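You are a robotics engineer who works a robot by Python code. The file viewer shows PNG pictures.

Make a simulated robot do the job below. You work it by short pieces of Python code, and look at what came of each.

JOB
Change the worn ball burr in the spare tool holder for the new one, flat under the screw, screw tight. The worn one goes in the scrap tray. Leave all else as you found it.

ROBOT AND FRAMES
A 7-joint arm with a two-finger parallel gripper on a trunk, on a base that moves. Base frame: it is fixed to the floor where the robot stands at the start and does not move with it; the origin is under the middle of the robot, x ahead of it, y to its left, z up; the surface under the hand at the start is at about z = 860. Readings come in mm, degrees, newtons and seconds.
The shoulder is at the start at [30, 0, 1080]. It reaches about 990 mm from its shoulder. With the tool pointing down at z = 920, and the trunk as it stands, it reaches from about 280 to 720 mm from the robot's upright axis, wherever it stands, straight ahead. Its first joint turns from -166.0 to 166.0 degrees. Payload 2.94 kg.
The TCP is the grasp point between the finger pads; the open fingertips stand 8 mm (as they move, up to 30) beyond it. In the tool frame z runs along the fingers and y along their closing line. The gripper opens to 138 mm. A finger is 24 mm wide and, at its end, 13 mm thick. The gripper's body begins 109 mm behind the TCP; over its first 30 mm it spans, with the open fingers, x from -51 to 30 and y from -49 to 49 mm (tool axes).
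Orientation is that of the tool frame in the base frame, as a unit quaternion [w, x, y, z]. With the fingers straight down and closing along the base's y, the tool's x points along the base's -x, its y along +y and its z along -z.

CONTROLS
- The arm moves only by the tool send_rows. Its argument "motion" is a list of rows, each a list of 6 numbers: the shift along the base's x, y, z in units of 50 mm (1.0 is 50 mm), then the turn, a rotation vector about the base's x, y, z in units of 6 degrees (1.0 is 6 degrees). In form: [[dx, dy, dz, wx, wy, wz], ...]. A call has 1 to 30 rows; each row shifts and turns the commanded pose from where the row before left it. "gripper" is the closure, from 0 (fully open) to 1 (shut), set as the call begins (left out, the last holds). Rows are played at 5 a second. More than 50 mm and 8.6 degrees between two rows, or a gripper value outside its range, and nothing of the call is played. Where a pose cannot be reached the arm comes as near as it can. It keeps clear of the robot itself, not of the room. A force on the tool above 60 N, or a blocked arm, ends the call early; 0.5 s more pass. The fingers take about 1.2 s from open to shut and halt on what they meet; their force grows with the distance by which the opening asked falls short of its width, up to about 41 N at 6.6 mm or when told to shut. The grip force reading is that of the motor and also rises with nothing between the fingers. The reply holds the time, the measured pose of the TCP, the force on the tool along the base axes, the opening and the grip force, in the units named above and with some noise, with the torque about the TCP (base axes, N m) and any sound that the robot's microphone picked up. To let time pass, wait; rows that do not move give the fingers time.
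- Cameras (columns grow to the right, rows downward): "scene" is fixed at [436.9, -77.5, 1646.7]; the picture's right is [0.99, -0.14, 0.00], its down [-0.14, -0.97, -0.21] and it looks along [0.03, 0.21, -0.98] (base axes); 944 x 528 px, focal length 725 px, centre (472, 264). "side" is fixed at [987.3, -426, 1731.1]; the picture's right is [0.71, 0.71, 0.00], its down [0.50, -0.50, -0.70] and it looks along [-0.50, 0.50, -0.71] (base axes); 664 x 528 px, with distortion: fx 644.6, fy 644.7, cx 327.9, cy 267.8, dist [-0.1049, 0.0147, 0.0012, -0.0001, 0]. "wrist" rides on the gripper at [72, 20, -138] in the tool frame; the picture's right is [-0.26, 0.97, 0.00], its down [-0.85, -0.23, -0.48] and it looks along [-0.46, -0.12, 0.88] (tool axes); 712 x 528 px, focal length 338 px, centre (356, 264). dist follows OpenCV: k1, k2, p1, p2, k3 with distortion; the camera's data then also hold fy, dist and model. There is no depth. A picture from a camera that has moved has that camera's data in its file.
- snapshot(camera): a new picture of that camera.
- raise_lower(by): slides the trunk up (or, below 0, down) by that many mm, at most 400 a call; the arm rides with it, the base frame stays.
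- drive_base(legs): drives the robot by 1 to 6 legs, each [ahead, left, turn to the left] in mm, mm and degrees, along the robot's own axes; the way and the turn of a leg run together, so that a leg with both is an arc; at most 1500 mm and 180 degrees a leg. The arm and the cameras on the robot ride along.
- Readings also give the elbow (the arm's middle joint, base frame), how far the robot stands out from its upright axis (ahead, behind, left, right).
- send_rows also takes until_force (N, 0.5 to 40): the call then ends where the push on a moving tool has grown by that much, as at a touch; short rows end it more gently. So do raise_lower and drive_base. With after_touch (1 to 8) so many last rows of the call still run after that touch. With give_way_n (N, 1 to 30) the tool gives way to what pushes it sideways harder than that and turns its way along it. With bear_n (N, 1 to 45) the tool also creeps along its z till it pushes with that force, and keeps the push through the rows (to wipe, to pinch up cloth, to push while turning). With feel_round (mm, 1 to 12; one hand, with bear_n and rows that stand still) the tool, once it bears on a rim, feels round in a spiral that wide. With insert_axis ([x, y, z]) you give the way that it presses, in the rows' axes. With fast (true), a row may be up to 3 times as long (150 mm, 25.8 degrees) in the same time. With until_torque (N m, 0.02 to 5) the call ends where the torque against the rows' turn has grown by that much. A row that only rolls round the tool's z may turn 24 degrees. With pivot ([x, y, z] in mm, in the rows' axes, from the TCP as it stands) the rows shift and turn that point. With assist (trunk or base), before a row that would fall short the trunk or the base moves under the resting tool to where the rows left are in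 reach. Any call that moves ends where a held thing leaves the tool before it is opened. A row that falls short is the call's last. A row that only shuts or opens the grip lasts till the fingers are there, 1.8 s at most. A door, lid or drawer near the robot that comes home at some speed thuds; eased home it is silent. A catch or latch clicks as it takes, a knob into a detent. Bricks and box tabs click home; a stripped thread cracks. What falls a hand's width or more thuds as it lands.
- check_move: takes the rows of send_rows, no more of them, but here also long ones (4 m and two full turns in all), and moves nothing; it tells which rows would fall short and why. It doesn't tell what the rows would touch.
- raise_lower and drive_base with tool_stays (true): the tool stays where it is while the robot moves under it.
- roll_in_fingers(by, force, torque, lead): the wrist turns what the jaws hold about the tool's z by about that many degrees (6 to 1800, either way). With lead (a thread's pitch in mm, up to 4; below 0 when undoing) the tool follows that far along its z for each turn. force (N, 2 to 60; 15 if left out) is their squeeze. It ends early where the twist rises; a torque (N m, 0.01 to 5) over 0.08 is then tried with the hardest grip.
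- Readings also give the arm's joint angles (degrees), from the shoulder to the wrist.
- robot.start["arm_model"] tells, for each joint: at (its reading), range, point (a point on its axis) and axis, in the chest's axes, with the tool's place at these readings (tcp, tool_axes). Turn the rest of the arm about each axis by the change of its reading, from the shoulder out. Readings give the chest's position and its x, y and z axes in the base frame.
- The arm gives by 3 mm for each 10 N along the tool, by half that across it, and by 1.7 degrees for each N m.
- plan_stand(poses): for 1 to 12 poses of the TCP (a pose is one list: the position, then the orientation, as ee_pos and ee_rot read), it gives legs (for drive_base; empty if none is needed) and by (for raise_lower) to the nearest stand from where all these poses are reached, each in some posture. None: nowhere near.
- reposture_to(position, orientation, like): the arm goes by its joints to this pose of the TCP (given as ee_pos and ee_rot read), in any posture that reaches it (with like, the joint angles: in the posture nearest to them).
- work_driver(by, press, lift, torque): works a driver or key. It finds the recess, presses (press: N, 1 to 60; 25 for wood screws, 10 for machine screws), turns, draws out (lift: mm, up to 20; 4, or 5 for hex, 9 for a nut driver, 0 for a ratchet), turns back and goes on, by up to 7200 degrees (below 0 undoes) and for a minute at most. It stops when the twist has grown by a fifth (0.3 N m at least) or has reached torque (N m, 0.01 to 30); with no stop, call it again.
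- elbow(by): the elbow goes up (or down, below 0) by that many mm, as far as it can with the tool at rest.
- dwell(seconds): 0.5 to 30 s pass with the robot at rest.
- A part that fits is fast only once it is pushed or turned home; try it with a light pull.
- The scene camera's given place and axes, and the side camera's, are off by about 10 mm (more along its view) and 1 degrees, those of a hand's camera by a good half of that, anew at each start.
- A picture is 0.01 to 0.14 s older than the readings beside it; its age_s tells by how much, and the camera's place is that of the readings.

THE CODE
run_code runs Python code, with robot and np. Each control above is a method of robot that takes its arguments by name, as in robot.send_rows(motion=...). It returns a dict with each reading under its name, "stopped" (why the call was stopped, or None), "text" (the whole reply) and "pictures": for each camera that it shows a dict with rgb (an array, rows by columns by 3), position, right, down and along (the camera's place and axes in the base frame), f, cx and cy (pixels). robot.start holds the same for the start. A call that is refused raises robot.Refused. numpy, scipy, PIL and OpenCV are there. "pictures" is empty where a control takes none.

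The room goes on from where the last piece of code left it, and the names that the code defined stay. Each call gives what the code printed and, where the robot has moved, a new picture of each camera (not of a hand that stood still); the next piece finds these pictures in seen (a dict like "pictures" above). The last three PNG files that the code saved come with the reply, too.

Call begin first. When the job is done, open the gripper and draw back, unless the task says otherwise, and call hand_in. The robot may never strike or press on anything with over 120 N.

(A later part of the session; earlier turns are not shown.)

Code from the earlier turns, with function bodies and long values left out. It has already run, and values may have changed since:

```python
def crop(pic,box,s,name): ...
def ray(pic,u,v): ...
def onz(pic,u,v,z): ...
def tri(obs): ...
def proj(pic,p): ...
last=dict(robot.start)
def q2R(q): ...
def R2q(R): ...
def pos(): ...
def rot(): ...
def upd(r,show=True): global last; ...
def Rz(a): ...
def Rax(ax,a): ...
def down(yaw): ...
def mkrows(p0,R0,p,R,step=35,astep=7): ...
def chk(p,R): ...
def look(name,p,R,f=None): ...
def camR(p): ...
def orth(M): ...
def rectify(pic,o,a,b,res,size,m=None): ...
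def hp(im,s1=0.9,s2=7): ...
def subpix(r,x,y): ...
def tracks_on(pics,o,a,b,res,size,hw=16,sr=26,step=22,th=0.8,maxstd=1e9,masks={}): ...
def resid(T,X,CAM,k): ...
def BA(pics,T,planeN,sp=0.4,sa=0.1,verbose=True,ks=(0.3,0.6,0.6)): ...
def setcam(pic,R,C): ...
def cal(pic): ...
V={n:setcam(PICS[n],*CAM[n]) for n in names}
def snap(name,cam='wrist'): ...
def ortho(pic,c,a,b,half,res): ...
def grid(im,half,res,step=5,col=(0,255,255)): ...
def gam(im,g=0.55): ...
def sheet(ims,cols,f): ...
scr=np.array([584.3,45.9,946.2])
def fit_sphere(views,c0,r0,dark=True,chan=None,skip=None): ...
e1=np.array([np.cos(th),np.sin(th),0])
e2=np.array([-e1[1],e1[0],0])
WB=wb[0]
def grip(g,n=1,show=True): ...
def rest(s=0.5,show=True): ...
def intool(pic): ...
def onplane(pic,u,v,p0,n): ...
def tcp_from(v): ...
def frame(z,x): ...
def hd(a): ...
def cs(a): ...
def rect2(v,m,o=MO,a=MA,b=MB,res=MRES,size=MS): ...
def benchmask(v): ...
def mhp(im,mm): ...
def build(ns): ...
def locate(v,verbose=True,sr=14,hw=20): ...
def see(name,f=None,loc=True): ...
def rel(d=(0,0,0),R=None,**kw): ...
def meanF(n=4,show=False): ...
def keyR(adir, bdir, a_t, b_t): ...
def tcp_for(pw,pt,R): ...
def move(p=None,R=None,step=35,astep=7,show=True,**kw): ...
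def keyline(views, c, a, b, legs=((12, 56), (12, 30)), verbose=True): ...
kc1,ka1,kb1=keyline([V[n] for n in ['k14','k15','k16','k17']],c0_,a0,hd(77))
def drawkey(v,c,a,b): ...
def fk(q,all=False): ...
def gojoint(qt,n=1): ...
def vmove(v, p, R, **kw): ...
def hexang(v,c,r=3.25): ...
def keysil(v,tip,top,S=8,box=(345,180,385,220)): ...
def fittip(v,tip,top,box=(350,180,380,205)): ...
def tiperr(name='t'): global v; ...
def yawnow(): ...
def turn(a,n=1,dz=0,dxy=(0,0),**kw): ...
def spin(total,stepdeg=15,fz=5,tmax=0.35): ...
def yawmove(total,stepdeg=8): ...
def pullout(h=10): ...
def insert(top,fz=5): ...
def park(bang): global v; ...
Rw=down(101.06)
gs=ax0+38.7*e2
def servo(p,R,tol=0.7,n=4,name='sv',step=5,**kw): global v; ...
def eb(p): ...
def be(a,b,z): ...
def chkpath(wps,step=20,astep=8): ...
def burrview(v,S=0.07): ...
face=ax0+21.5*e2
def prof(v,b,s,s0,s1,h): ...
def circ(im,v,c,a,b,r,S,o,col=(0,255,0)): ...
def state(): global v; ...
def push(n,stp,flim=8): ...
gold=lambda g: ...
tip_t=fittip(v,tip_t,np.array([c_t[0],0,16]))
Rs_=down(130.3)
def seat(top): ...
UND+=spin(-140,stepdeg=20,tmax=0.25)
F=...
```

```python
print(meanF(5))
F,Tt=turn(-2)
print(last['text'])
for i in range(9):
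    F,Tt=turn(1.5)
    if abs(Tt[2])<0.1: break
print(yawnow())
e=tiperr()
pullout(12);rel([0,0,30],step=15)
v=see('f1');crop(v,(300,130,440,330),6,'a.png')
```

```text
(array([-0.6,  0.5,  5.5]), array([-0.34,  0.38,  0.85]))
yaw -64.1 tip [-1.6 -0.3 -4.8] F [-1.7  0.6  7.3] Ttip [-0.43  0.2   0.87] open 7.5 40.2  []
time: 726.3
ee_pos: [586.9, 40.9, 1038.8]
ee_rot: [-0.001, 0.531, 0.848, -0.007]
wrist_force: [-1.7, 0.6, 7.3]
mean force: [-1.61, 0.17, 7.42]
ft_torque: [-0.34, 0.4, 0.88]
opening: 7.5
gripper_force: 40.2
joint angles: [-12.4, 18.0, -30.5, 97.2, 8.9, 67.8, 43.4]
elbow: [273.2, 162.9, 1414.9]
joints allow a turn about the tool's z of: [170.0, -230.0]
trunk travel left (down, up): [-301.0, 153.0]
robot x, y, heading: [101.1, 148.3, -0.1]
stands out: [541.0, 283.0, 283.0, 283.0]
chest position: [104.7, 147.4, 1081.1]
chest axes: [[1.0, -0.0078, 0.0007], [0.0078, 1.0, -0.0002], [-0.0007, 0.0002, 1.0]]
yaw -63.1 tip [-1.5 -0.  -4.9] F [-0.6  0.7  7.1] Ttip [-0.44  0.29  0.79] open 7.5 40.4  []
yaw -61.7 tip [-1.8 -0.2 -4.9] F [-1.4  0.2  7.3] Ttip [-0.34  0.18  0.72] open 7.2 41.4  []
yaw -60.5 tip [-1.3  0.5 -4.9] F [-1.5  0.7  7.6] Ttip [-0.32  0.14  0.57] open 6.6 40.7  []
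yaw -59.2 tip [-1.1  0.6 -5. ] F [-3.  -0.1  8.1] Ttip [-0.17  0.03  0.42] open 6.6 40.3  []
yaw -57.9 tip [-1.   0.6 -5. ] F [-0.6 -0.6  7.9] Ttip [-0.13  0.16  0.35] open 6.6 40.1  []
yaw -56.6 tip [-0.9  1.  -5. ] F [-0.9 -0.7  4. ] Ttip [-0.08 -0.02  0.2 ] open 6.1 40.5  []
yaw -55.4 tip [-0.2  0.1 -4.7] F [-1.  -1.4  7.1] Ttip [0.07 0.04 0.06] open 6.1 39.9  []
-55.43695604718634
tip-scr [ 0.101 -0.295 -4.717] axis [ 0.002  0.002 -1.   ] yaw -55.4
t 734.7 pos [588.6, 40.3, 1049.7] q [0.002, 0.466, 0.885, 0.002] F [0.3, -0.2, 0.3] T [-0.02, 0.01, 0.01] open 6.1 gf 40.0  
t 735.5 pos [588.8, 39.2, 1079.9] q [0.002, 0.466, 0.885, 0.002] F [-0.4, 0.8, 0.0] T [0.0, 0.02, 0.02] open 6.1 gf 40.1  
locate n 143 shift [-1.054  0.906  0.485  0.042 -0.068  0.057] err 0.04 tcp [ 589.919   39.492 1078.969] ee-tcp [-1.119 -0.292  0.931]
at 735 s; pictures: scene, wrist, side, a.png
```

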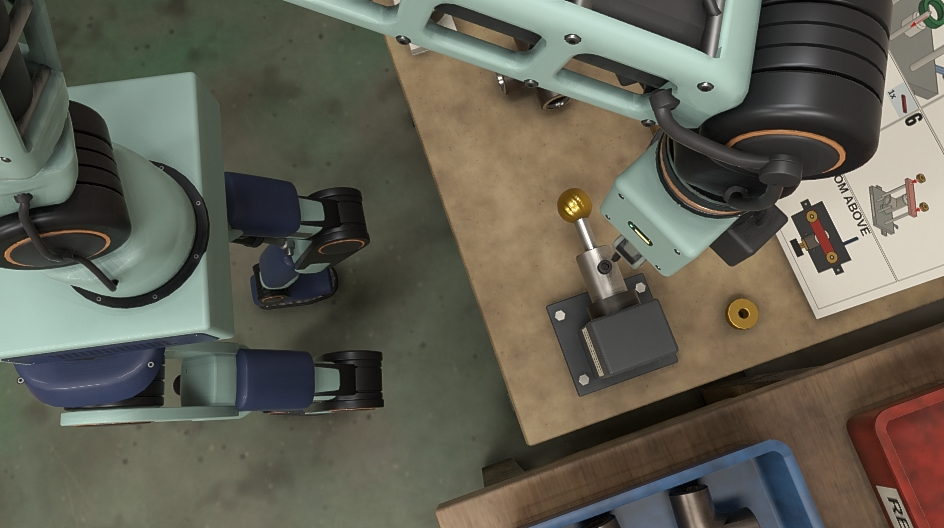

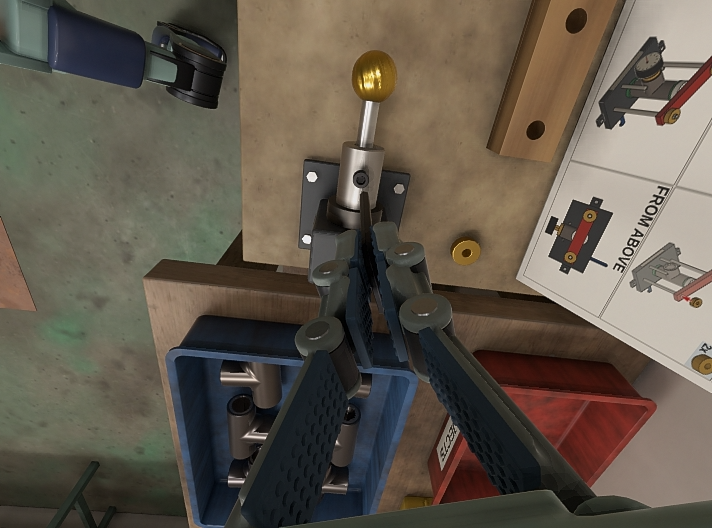

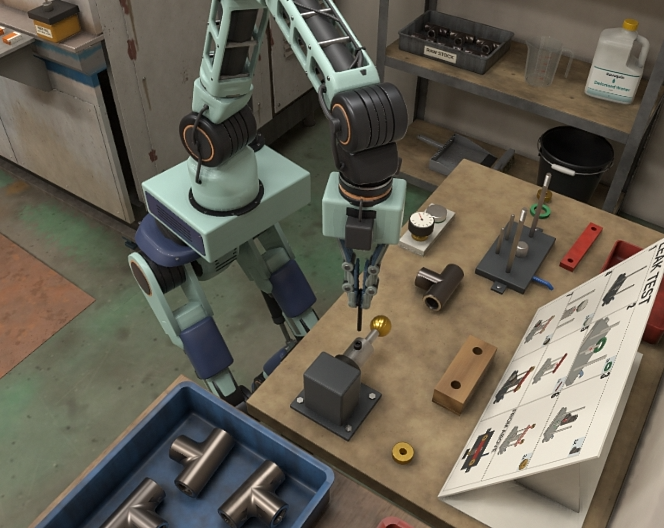

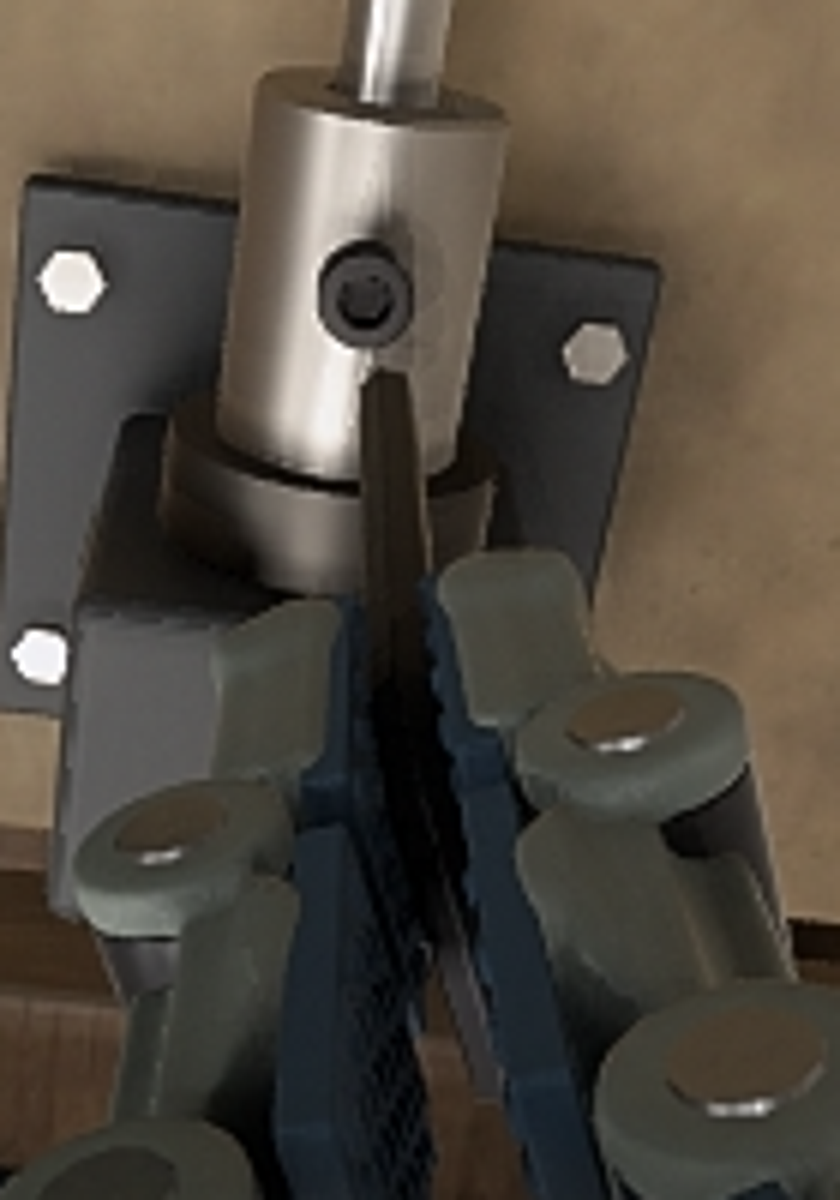

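```python
rel([0,0,10])
move(tcp_for([650,100,995],tip_t,down(20)),down(20),step=20,astep=6)
park(77)
rel([-10,0,25],step=15)
grip(0.0,2)
move([690,150,1030],down(10),step=15,astep=6);rest(show=False);see('r1')
move([700,160,1040],down(-50));rest(show=False);see('r2')
move([670,150,1030],Rax(hd(80),-30)@down(-10),step=15,astep=5);rest(show=False);see('r3')
kc3,ka3,kb3=keyline([V[n] for n in ['r1','r2','r3']],kc1,ka1,kb1)
print('lean',np.degrees(np.arccos(-ka3[2])),np.degrees(np.arctan2(-ka3[1],-ka3[0])),np.degrees(np.arctan2(kb3[1],kb3[0])),last['joint angles'])
sheet([drawkey(V[n],kc3,ka3,kb3) for n in ['r1','r2','r3']],2,'a.png')
```

```text
t 736.0 pos [587.0, 39.4, 1090.4] q [0.002, 0.466, 0.885, 0.002] F [-0.2, -0.1, 0.2] T [0.02, 0.01, -0.02] open 6.1 gf 39.5  
t 739.0 pos [656.2, 105.7, 1092.7] q [0.001, -0.172, 0.985, -0.003] F [-0.5, 0.2, -0.3] T [0.0, 0.0, -0.02] open 6.1 gf 40.0  
t 741.2 pos [721.9, 132.2, 1077.8] q [-0.005, -0.624, 0.782, 0.001] F [0.5, -0.1, -0.9] T [-0.03, 0.0, -0.01] open 6.1 gf 39.9  
t 742.9 pos [724.3, 130.4, 1000.2] q [0.001, -0.623, 0.782, 0.002] F [0.0, 0.0, 0.0] T [-0.01, 0.0, -0.01] open 6.1 gf 40.3  
locate n 241 shift [ 0.157  0.144 -0.2    0.086 -0.017 -0.062] err 0.05 tcp [ 722.496  130.41  1000.521] ee-tcp [ 1.704 -0.21  -0.421]
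tip-hole [ 0.448 -1.371  7.615]
t 745.1 pos [724.3, 133.4, 978.1] q [0.0, -0.623, 0.782, 0.002] F [0.2, 0.9, 0.9] T [0.03, 0.0, 0.03] open 6.1 gf 40.4  
t 746.6 pos [720.4, 132.0, 969.6] q [0.002, -0.623, 0.782, -0.002] F [1.4, 0.6, 0.6] T [0.02, -0.03, 0.01] open 6.1 gf 39.6  
t 748.7 pos [727.9, 148.4, 960.5] q [-0.09, -0.618, 0.778, -0.071] F [-0.6, 0.4, 0.3] T [-0.01, -0.05, -0.02] open 6.1 gf 40.1  
tip [  0.616  -5.381 -28.296] (array([ 0.4, -0.1, -0.5]), array([ 0.01,  0.02, -0.01]))
t 750.3 pos [728.0, 148.6, 960.5] q [-0.089, -0.619, 0.777, -0.07] F [-0.1, -0.3, 0.5] T [-0.01, 0.01, -0.02] open 11.5 gf 0.8  
t 751.3 pos [728.0, 148.6, 960.5] q [-0.089, -0.619, 0.777, -0.07] F [-0.5, -0.4, -0.1] T [0.01, 0.01, 0.02] open 21.9 gf 0.0  
t 752.8 pos [729.4, 159.4, 1002.7] q [-0.088, -0.619, 0.777, -0.071] F [0.0, 1.0, 0.0] T [0.05, 0.0, -0.02] open 21.9 gf 0.0  
locate n 208 shift [ 1.603 -0.011 -1.237 -0.026 -0.072 -0.015] err 0.05 tcp [ 729.499  158.793 1001.822] ee-tcp [-0.099  0.607  0.878]
t 753.6 pos [719.0, 158.1, 1029.2] q [-0.088, -0.619, 0.777, -0.071] F [-0.3, 0.0, -0.4] T [-0.04, -0.04, 0.0] open 21.9 gf 0.1  
t 755.2 pos [719.7, 158.6, 1028.1] q [-0.089, -0.619, 0.777, -0.07] F [0.5, 0.2, 0.1] T [-0.01, 0.02, -0.01] open 138.0 gf 0.1  
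t 758.1 pos [689.4, 153.4, 1030.9] q [-0.001, -0.082, 0.997, 0.0] F [0.2, -0.6, 0.2] T [0.01, 0.05, -0.03] open 138.0 gf 0.1  
locate n 190 shift [-0.656 -0.134 -0.872 -0.045  0.041 -0.074] err 0.05 tcp [ 688.987  152.343 1031.695] ee-tcp [ 0.213  0.757 -0.695]
t 760.7 pos [701.3, 159.0, 1040.6] q [0.001, 0.421, 0.907, -0.003] F [-0.1, -0.1, 0.2] T [0.02, 0.0, 0.03] open 138.0 gf 0.2  
locate n 213 shift [ 0.861  0.436  0.996 -0.013 -0.028  0.014] err 0.04 tcp [ 700.732  157.984 1040.678] ee-tcp [ 0.468  1.016 -0.178]
t 763.7 pos [669.4, 150.0, 1030.0] q [0.261, 0.082, 0.962, -0.02] F [0.6, 0.6, 0.0] T [-0.02, 0.02, -0.05] open 138.0 gf 0.0  
locate n 83 shift [-0.481  1.11   0.379  0.029  0.006  0.066] err 0.05 tcp [ 668.617  149.983 1029.567] ee-tcp [0.683 0.017 0.433]
fit n 71 27 med 0.06 corner [728.814 151.098 952.24 ] a [-0.113 -0.341 -0.933] b [ 0.295  0.885 -0.359] tip [718.484 119.871 866.856]
lean 21.067495632743977 71.6962066122708 71.54898266477555 [-29.5, 10.1, -27.8, 114.7, -3.5, 26.9, 15.5]
at 764 s; pictures: scene, wrist, side, a.png
```

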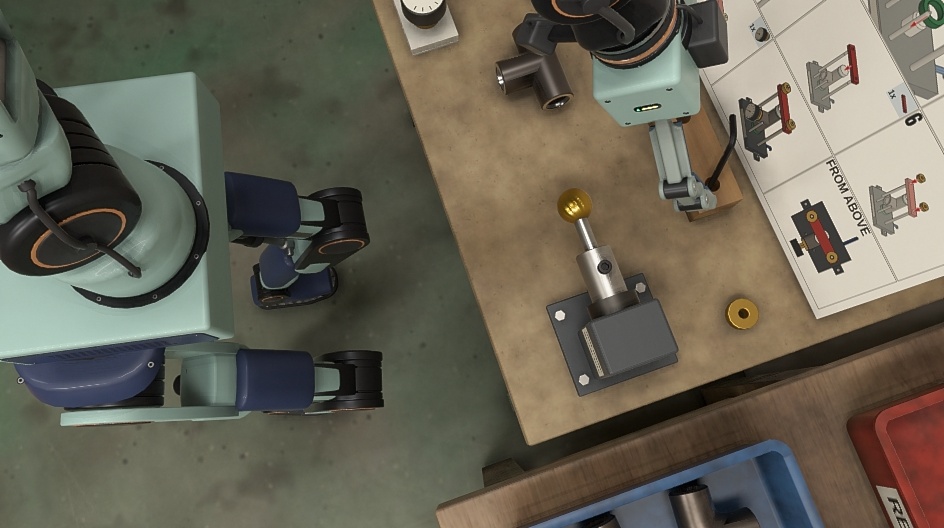

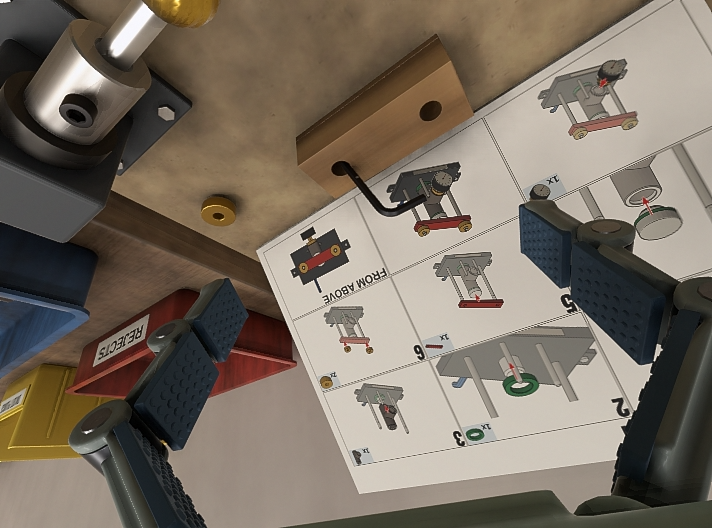

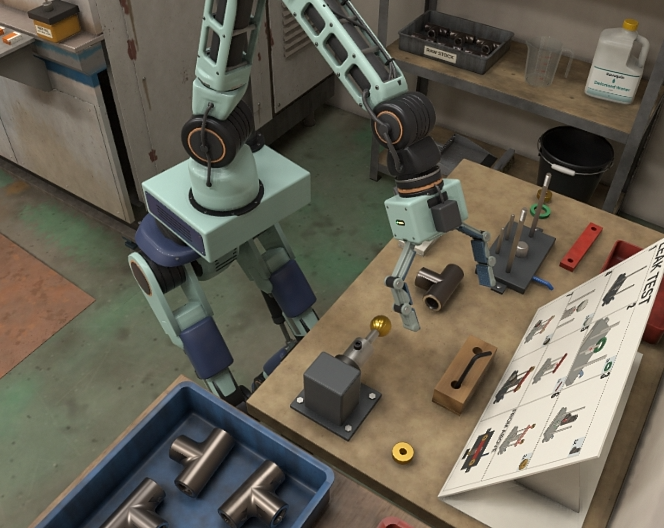

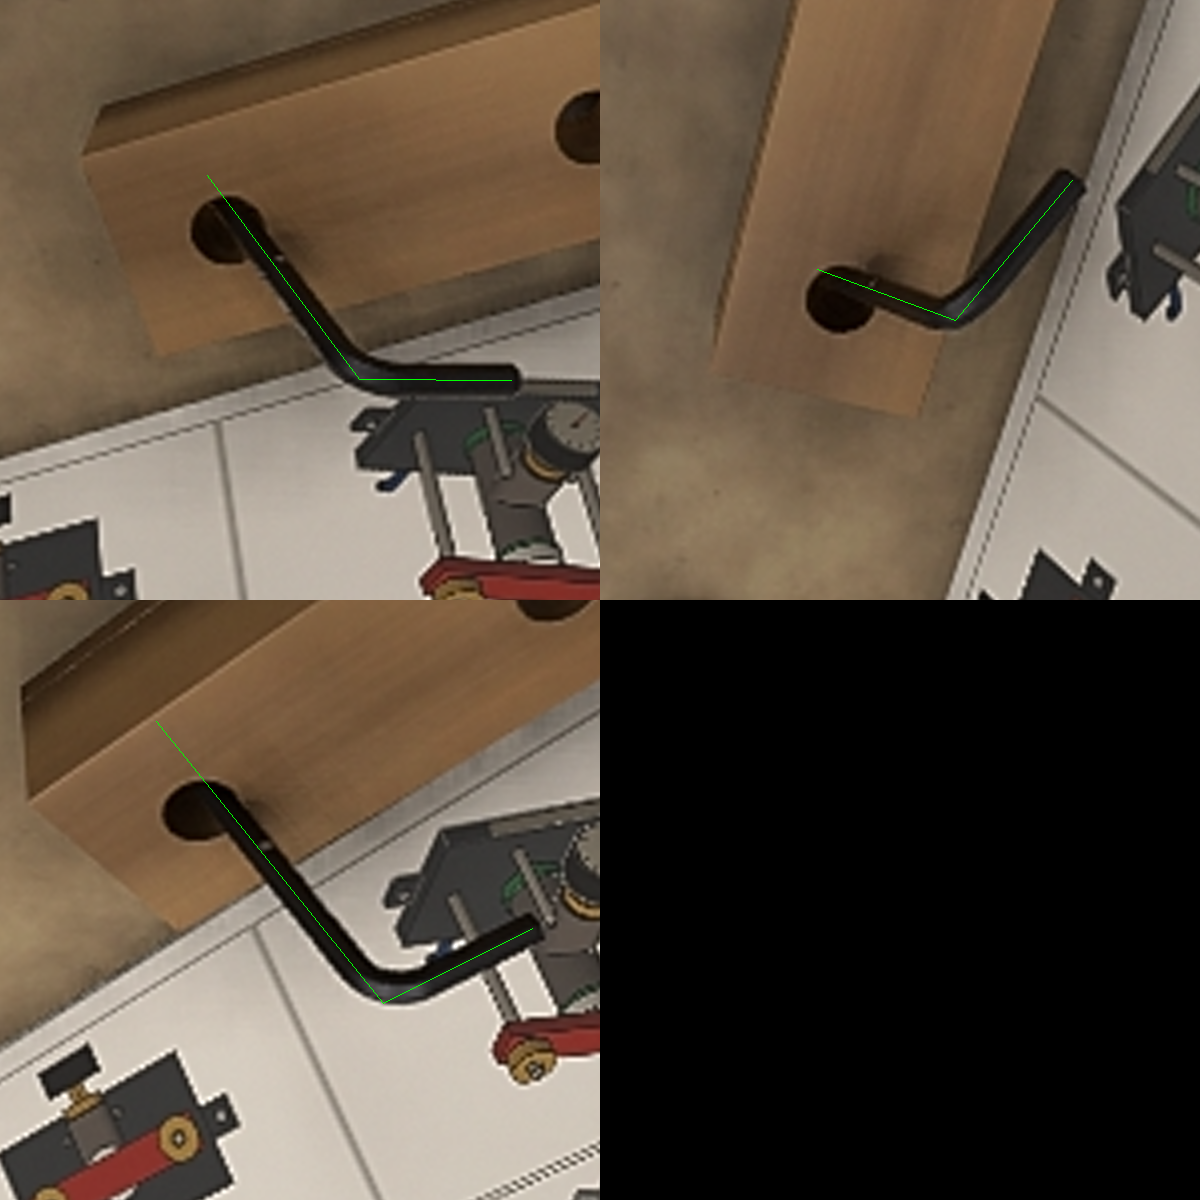

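```python
move([610,120,1050],down(10),step=20,astep=5,gripper=0.72)
move(gs+[0,0,90],Rw,astep=6)
move(gs+[0,0,52],Rw,step=15);rest(show=False)
va=see('t0')
servo(gs+[0,0,15],Rw,until_force=4)
grip(0.86,2);grip(1.0,5);print(meanF())
vb=see('t1')
for i in range(6):
    rel(0.6*e2,show=False);F,Tq=meanF(3);print(np.round([F@e1,F@e2,F[2]],1))
    if F@e2<-10: break
vc=see('t2');print('hand moved',eb(vc['tcp_v'])-eb(vb['tcp_v']))
rel(-0.6*(i+1)*e2,show=False);print(meanF())
grip(0.86,2);grip(0.72,3)
rel([0,0,40],step=8,until_force=4);rest(show=False)
vd=see('t3')
ims=[grid(ortho(x,WB,e2,e1,(30,24),0.08),(30,24),0.08,5) for x in (va,vd)]
sheet(ims,2,'a.png')
```

```text
t 766.3 pos [609.4, 119.1, 1050.2] q [0.001, -0.087, 0.996, 0.004] F [0.0, 0.9, -0.5] T [-0.02, -0.04, -0.03] open 38.4 gf 0.1  
t 769.8 pos [579.0, 84.1, 1007.5] q [0.0, 0.774, -0.633, 0.003] F [0.0, -0.5, 0.0] T [0.03, -0.02, -0.01] open 38.4 gf 0.1  
t 770.9 pos [577.1, 83.8, 971.7] q [-0.002, 0.77, -0.639, 0.0] F [-0.9, -0.9, 1.0] T [0.04, -0.03, 0.01] open 38.4 gf 0.2  
locate n 158 shift [ 0.662 -0.484 -0.692  0.068 -0.007  0.011] err 0.04 tcp [576.191  82.969 971.083] ee-tcp [0.909 1.031 0.117]
servo err [  0.71   0.92 -37.98] [-0.16  0.16  0.4 ]
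servo err [ 0.23 -0.19  1.01] [-0.16  0.17  0.4 ]
servo err [ 0.15 -0.45 -0.97] [ 0.08 -0.27 -0.3 ]
servo err [-0.89 -0.27  0.07] [ 0.08 -0.28 -0.3 ]
servo err [ 1.2  -0.59 -0.07] [0.15 0.25 0.21]
t 778.6 pos [576.5, 83.7, 933.3] q [0.001, 0.771, -0.637, 0.003] F [0.3, 0.0, -0.4] T [0.02, 0.0, 0.0] open 19.4 gf 0.1  
t 780.2 pos [576.7, 83.8, 933.3] q [0.001, 0.771, -0.637, 0.003] F [0.8, -0.6, 0.1] T [0.03, -0.02, -0.01] open 13.6 gf 40.8  
(array([ 1.3,  0.2, -0.4]), array([ 0.01, -0.01,  0.04]))
locate n 120 shift [ 1.001 -0.144 -0.552  0.043 -0.051 -0.082] err 0.05 tcp [575.901  84.525 933.133] ee-tcp [ 0.799 -0.725  0.167]
[ 0.7 -0.3  0.1]
[ 0.5 -0.4 -0.2]
[ 2.3 -2.5  0. ]
[-1.3 -3.3 -1.1]
[ 0.2 -0.4  0.3]
[-1.1 -1.9 -2.5]
locate n 127 shift [ 0.457 -1.156  0.334  0.068  0.061 -0.017] err 0.06 tcp [575.631  87.11  933.303] ee-tcp [ 0.069 -0.21  -0.703]
hand moved [0.3 2.6 0.2]
(array([ 0.3,  1.9, -0.7]), array([ 0.02, -0.02,  0.02]))
t 790.3 pos [576.6, 84.3, 933.2] q [0.0, 0.771, -0.637, 0.003] F [0.6, -0.8, 0.4] T [0.02, 0.01, -0.01] open 19.6 gf 0.2  
t 791.7 pos [576.7, 84.6, 932.7] q [0.0, 0.771, -0.637, 0.003] F [-0.3, -0.5, -0.3] T [-0.04, 0.01, 0.01] open 38.4 gf 0.0  
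t 793.8 pos [577.4, 83.1, 973.3] q [0.001, 0.771, -0.637, 0.003] F [-0.5, 0.4, -0.5] T [-0.01, 0.0, -0.04] open 38.4 gf 0.2  
locate n 155 shift [-1.488 -0.816  0.856  0.057 -0.007  0.016] err 0.04 tcp [576.455  83.423 972.992] ee-tcp [ 0.945 -0.223  0.108]
at 794 s; pictures: scene, wrist, side, a.png
```

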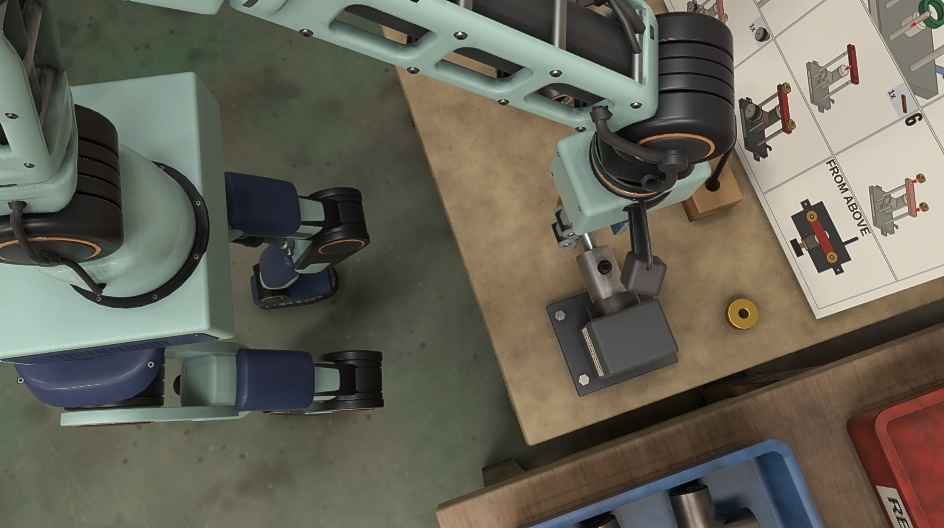

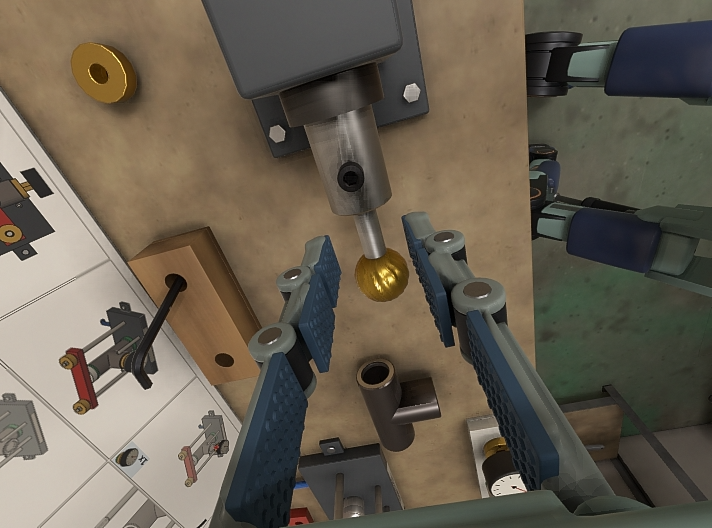

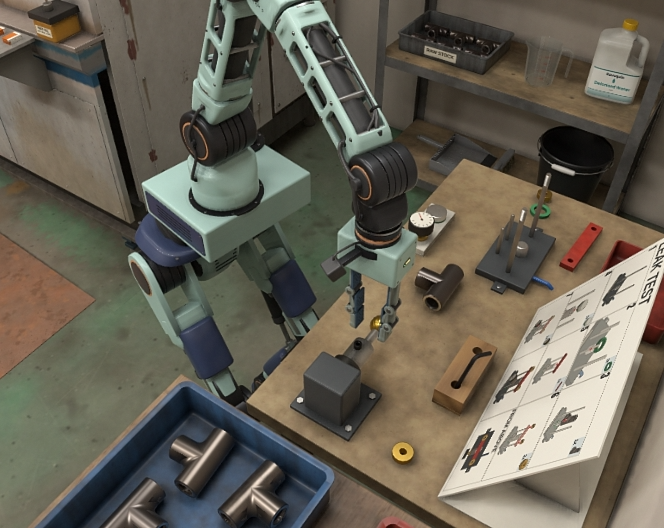

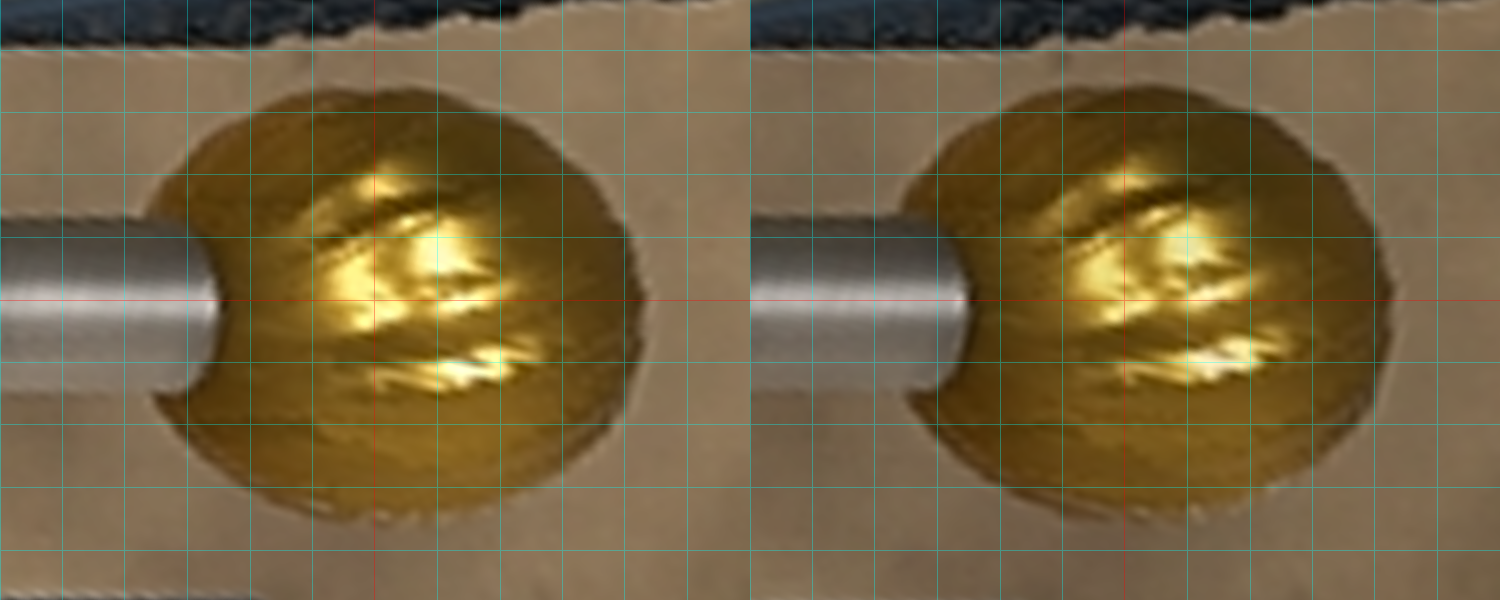

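```python
import inspect
print([k for k in V.keys()][-12:])
for k in ['t0','t1','t2','t3']:
    v=V[k]
    print(k,[kk for kk in v.keys()])
    print(np.round(v['position'],2), np.round(v.get('tcp_v',0),2))
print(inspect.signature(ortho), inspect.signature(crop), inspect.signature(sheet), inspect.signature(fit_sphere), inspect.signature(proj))
print(pos(), last.keys())
```

```text
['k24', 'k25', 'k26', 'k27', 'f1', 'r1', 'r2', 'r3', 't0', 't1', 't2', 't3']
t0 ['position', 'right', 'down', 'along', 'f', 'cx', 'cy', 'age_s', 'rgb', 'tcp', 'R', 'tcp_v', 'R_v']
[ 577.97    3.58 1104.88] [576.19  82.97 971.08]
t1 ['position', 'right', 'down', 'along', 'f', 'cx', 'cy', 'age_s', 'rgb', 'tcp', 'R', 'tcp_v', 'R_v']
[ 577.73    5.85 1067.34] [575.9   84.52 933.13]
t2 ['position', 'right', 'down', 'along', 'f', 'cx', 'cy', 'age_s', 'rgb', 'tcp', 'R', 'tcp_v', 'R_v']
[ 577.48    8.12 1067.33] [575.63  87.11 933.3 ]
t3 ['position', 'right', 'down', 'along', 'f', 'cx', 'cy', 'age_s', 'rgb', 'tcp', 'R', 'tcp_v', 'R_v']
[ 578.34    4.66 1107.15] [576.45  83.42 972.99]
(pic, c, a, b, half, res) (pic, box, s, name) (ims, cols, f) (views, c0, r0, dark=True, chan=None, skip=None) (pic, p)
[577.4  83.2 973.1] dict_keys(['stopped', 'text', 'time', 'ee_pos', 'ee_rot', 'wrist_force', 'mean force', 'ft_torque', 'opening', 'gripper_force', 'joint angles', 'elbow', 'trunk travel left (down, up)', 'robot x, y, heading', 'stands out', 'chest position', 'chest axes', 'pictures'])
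at 794 s; pictures: none, as the robot has not moved
```

```python
from PIL import Image
for k in ['t0','t1','t2','t3']:
    print(k, np.round(proj(V[k],WB),1), np.round(proj(V[k],scr),1), np.round(proj(V[k],face),1))
ims=[V[k]['rgb'] for k in ['t1','t2']]
Image.fromarray(np.hstack(ims).astype(np.uint8)).save('a.png')
d=np.abs(V['t1']['rgb'].astype(int)-V['t2']['rgb'].astype(int)).clip(0,85)*3
Image.fromarray(d.astype(np.uint8)).resize((1424,1056)).save('b.png')
```

```text
t0 [381.5 275.9] [349.4 180.2] [360.7 202.9]
t1 [385.4 309.9] [347. 203.] [361.1 226. ]
t2 [384.8 305.7] [345.4 196.4] [360.  220.8]
t3 [381.6 274.3] [350.4 178.2] [361.3 201.4]
at 794 s; pictures: a.png, b.png
```

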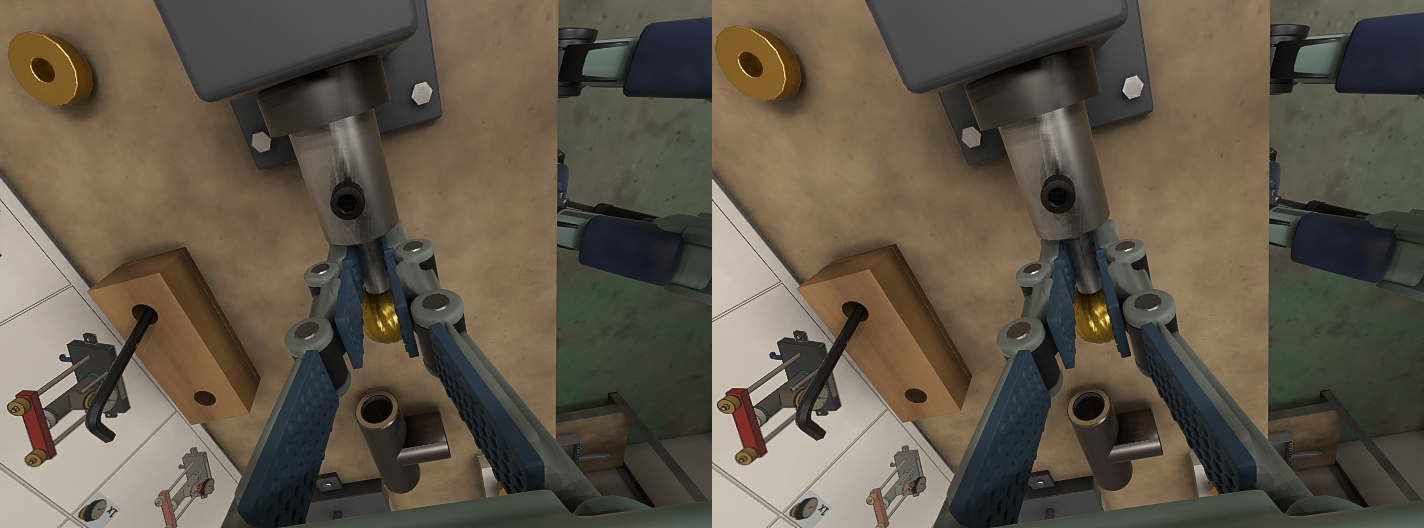

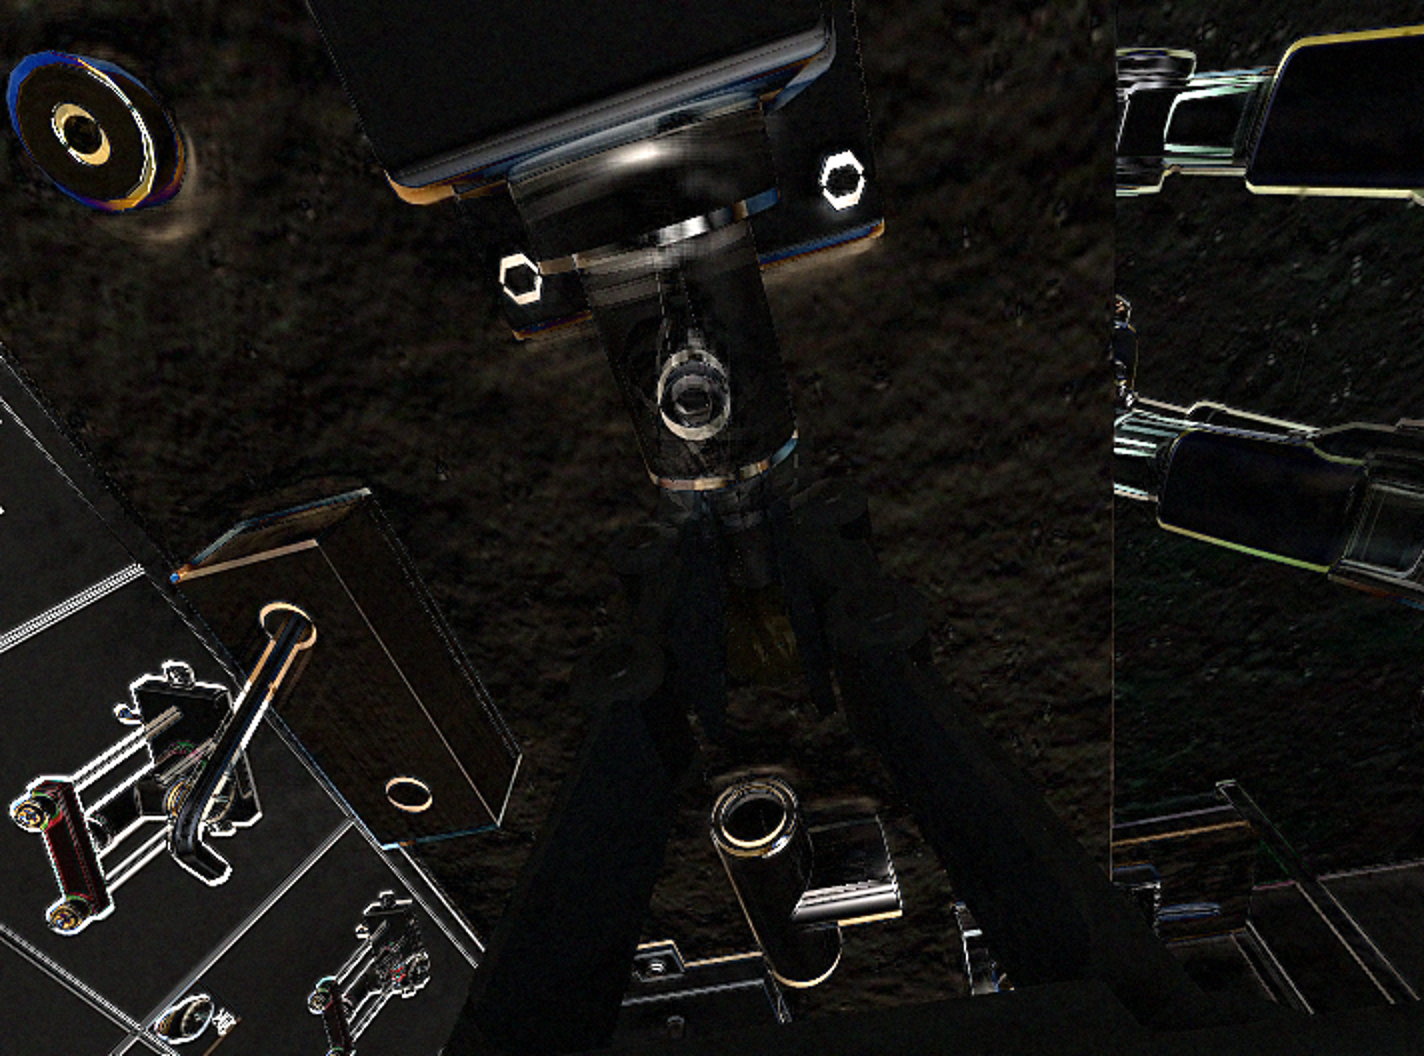

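```python
print(last['opening'],pos())
pg=np.array([gs[0],gs[1],933.2])
move(pg+[0,0,12],Rw,step=8,show=False);rest(show=False)
servo(pg+[0,0,12],Rw,tol=0.6,n=3)
rel([0,0,-12],step=3,until_force=5);rest(show=False)
v=servo(pg,Rw,tol=0.6,n=3,until_force=5)
F0,T0=meanF(6);print('free',F0,T0)
grip(1,3);F1,T1_=meanF(6);print('gripped',F1,T1_,last['opening'],last['gripper_force'])
v=see('u0');pu0=v['tcp_v'].copy()
log=[]
for i in range(12):
    rel(0.8*e2,show=False);F,Tq=meanF(4)
    v=snap('u%d'%(i+1));v=V['u%d'%(i+1)]=locate(v,False)
    print(i,'d',round(float((v['tcp_v']-pu0)@e2),2),'Fe2',round(float(F@e2),2),'F',F.round(1),'T',Tq.round(2),last['opening'])
    if F@e2<-8: break
    if (v['tcp_v']-pu0)@e2>6.5: break
k='u%d'%(i+1)
Image.fromarray(np.hstack([V['u0']['rgb'][130:400,280:480],V[k]['rgb'][130:400,280:480]]).astype(np.uint8)).resize((1400,945),Image.LANCZOS).save('a.png')
```

```text
38.4 [577.4  83.2 973.1]
servo err [ 1.68 -0.56 -0.28] [0.09 0.22 0.19]
servo err [ 0.55 -0.33 -0.31] [-0.47 -0.2   0.17]
servo err [-0.49 -0.27 -0.35] [ 0.04 -0.28 -0.33]
servo err [ 0.72 -0.45  0.7 ] [0.1  0.21 0.19]
t 800.1 pos [575.3, 85.4, 931.6] q [0.001, 0.771, -0.637, 0.002] F [0.0, -0.3, -0.3] T [0.01, 0.02, 0.03] open 38.4 gf 0.5  
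servo err [ 1.71 -1.33  1.64] [0.1  0.22 0.18]
servo err [-0.54 -0.53 -0.29] [0.1  0.23 0.17]
servo err [-0.41  0.52 -0.21] [ 0.03 -0.27 -0.33]
servo err [0.47 0.37 0.66] [ 0.04 -0.24  0.2 ]
free [-0.5 -0.3  0.7] [0.   0.   0.03]
t 806.5 pos [576.8, 84.6, 931.1] q [0.003, 0.771, -0.637, -0.001] F [0.7, 0.0, 0.5] T [-0.03, 0.01, -0.03] open 13.6 gf 40.5  
gripped [0.3 0.3 0.3] [0.   0.04 0.01] 13.6 41.1
locate n 119 shift [-0.31  -0.393  0.297  0.03  -0.185 -0.09 ] err 0.05 tcp [576.389  83.52  932.352] ee-tcp [ 0.411  1.08  -1.252]
0 d 0.06 Fe2 -2.65 F [ 0.  -2.7  0.1] T [-0.01 -0.02  0.  ] 13.6
1 d 0.13 Fe2 -2.91 F [-0.2 -3.  -0.6] T [-0.05  0.   -0.05] 13.6
2 d 0.83 Fe2 -2.77 F [ 0.1 -2.8  0. ] T [-0.02  0.04 -0.02] 13.6
3 d 2.62 Fe2 -2.07 F [-2.  -2.5  0. ] T [ 0.02  0.04 -0.1 ] 13.6
4 d 2.61 Fe2 -1.5 F [-1.4 -1.8 -0.3] T [ 0.02  0.06 -0.04] 13.6
5 d 2.63 Fe2 -2.8 F [-2.8 -3.4  0.6] T [-0.02  0.03 -0.04] 13.6
6 d 2.67 Fe2 -6.48 F [-0.5 -6.7 -0.1] T [0.03 0.07 0.03] 13.6
7 d 2.65 Fe2 -5.43 F [-1.9 -5.9 -0.1] T [ 0.    0.03 -0.02] 13.6
8 d 2.68 Fe2 -8.01 F [-0.2 -8.2  0. ] T [ 0.04  0.06 -0.02] 13.6
at 819 s; pictures: scene, wrist, side, a.png
```

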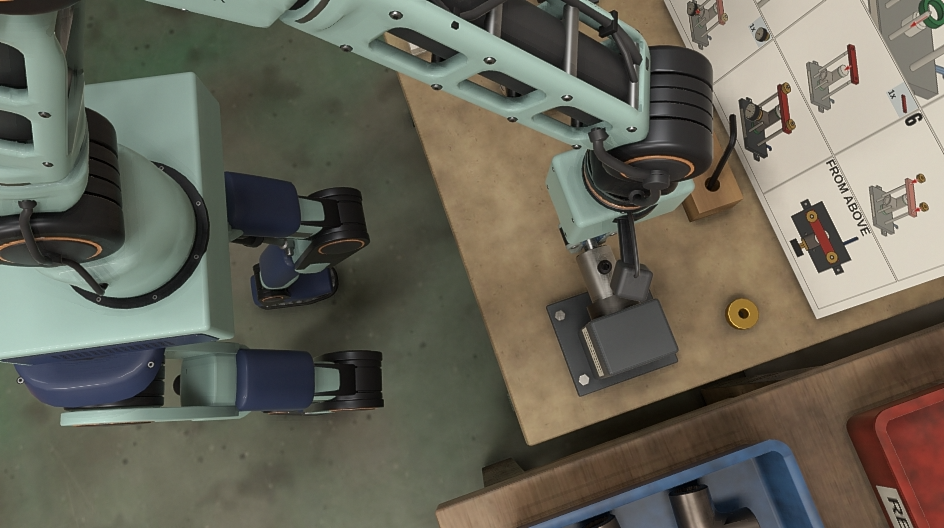

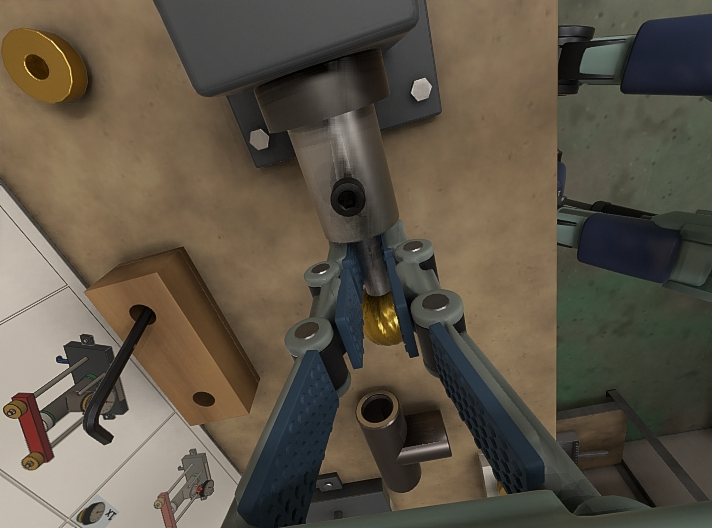

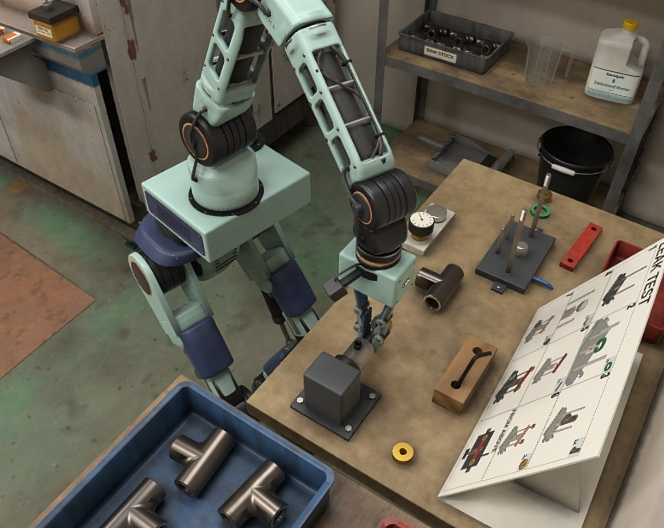

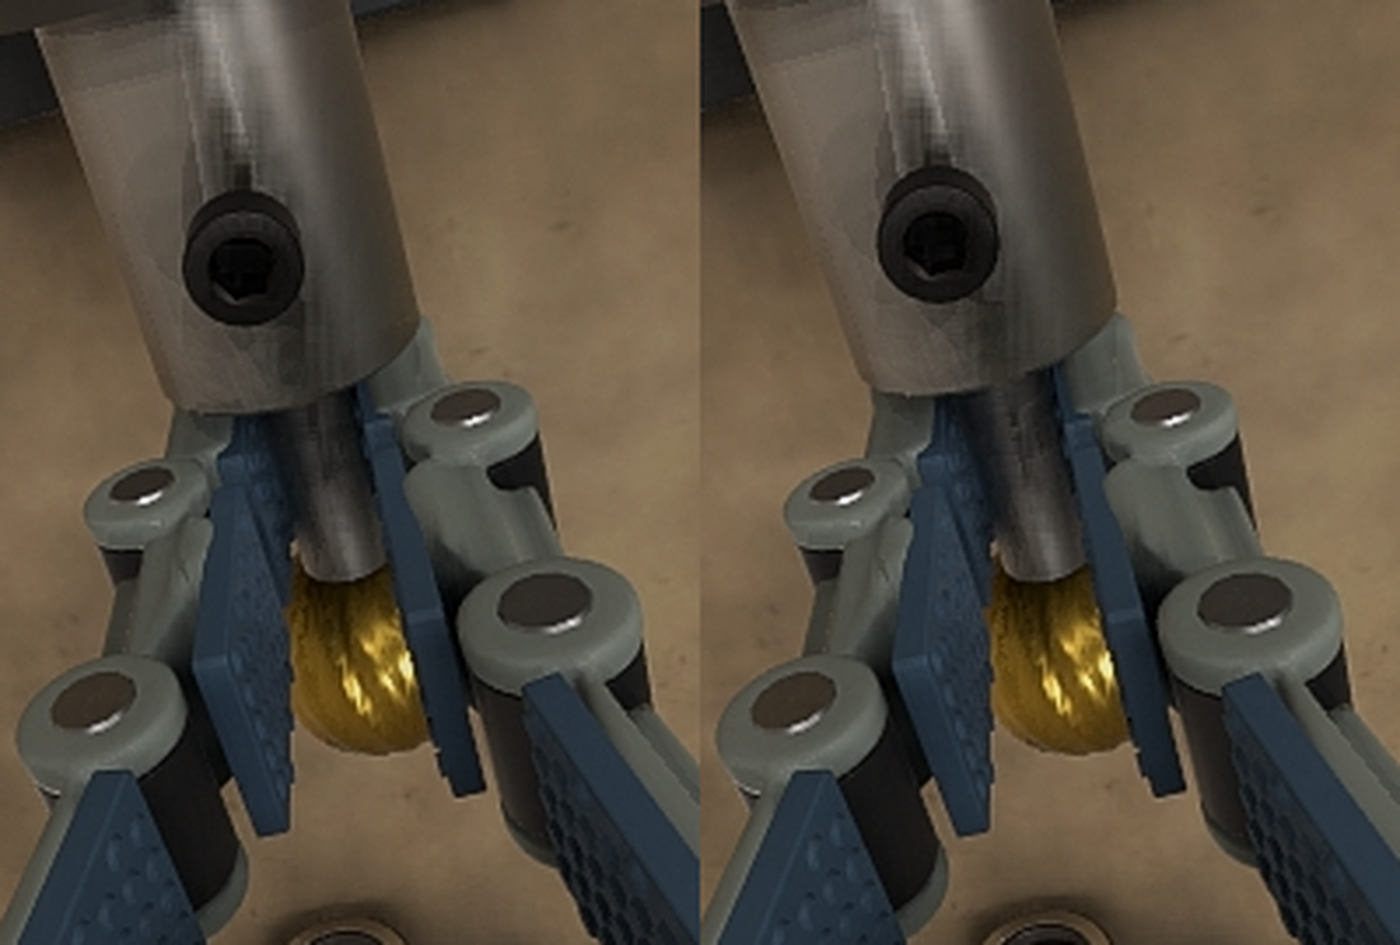

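```python
for i in range(20):
    rel(-0.8*e2,show=False);F,Tq=meanF(4)
    v=snap('w');v=V['w']=locate(v,False)
    d=float((v['tcp_v']-pu0)@e2)
    print(i,'d',round(d,2),'Fe2',round(float(F@e2),2),'F',F.round(1),'T',Tq.round(2),last['opening'])
    if F@e2>8: break
    if d<-2: break
```

```text
0 d 2.66 Fe2 -5.74 F [-0.8 -6.   0.2] T [ 0.02  0.02 -0.02] 13.6
1 d 2.65 Fe2 -3.36 F [-0.9 -3.6  0.3] T [-0.01  0.03 -0.06] 13.6
2 d 2.66 Fe2 -3.82 F [-2.1 -4.3  0.3] T [ 0.02  0.02 -0.05] 13.6
3 d 2.64 Fe2 -2.72 F [-1.7 -3.1 -0.2] T [-0.01  0.04 -0.02] 13.6
4 d 2.63 Fe2 -1.43 F [-3.8 -2.2 -0.5] T [ 0.02  0.08 -0.05] 13.6
5 d 2.59 Fe2 0.04 F [-3.8 -0.7 -0.2] T [ 0.02  0.02 -0.08] 13.6
6 d 1.9 Fe2 0.48 F [-2.5  0.   0. ] T [ 0.02  0.   -0.06] 13.6
7 d 0.03 Fe2 0.01 F [-2.1 -0.4 -0.2] T [ 0.02  0.05 -0.01] 13.6
8 d -0.04 Fe2 3.0 F [-1.8  2.7  0.1] T [ 0.01  0.03 -0.02] 13.6
9 d -0.03 Fe2 2.7 F [-1.3  2.5 -0.3] T [0.   0.03 0.01] 13.6
10 d -0.05 Fe2 3.44 F [-2.6  3.   0.1] T [ 0.04  0.01 -0.06] 13.6
11 d -0.08 Fe2 5.19 F [-2.   4.9  0.9] T [ 0.04  0.02 -0.05] 13.6
12 d -0.1 Fe2 7.17 F [-3.1  6.7  0. ] T [ 0.08  0.05 -0.09] 13.6
13 d -0.2 Fe2 9.38 F [-4.9  8.6  0.6] T [ 0.08  0.03 -0.05] 13.6
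at 837 s; pictures: scene, wrist, side
```

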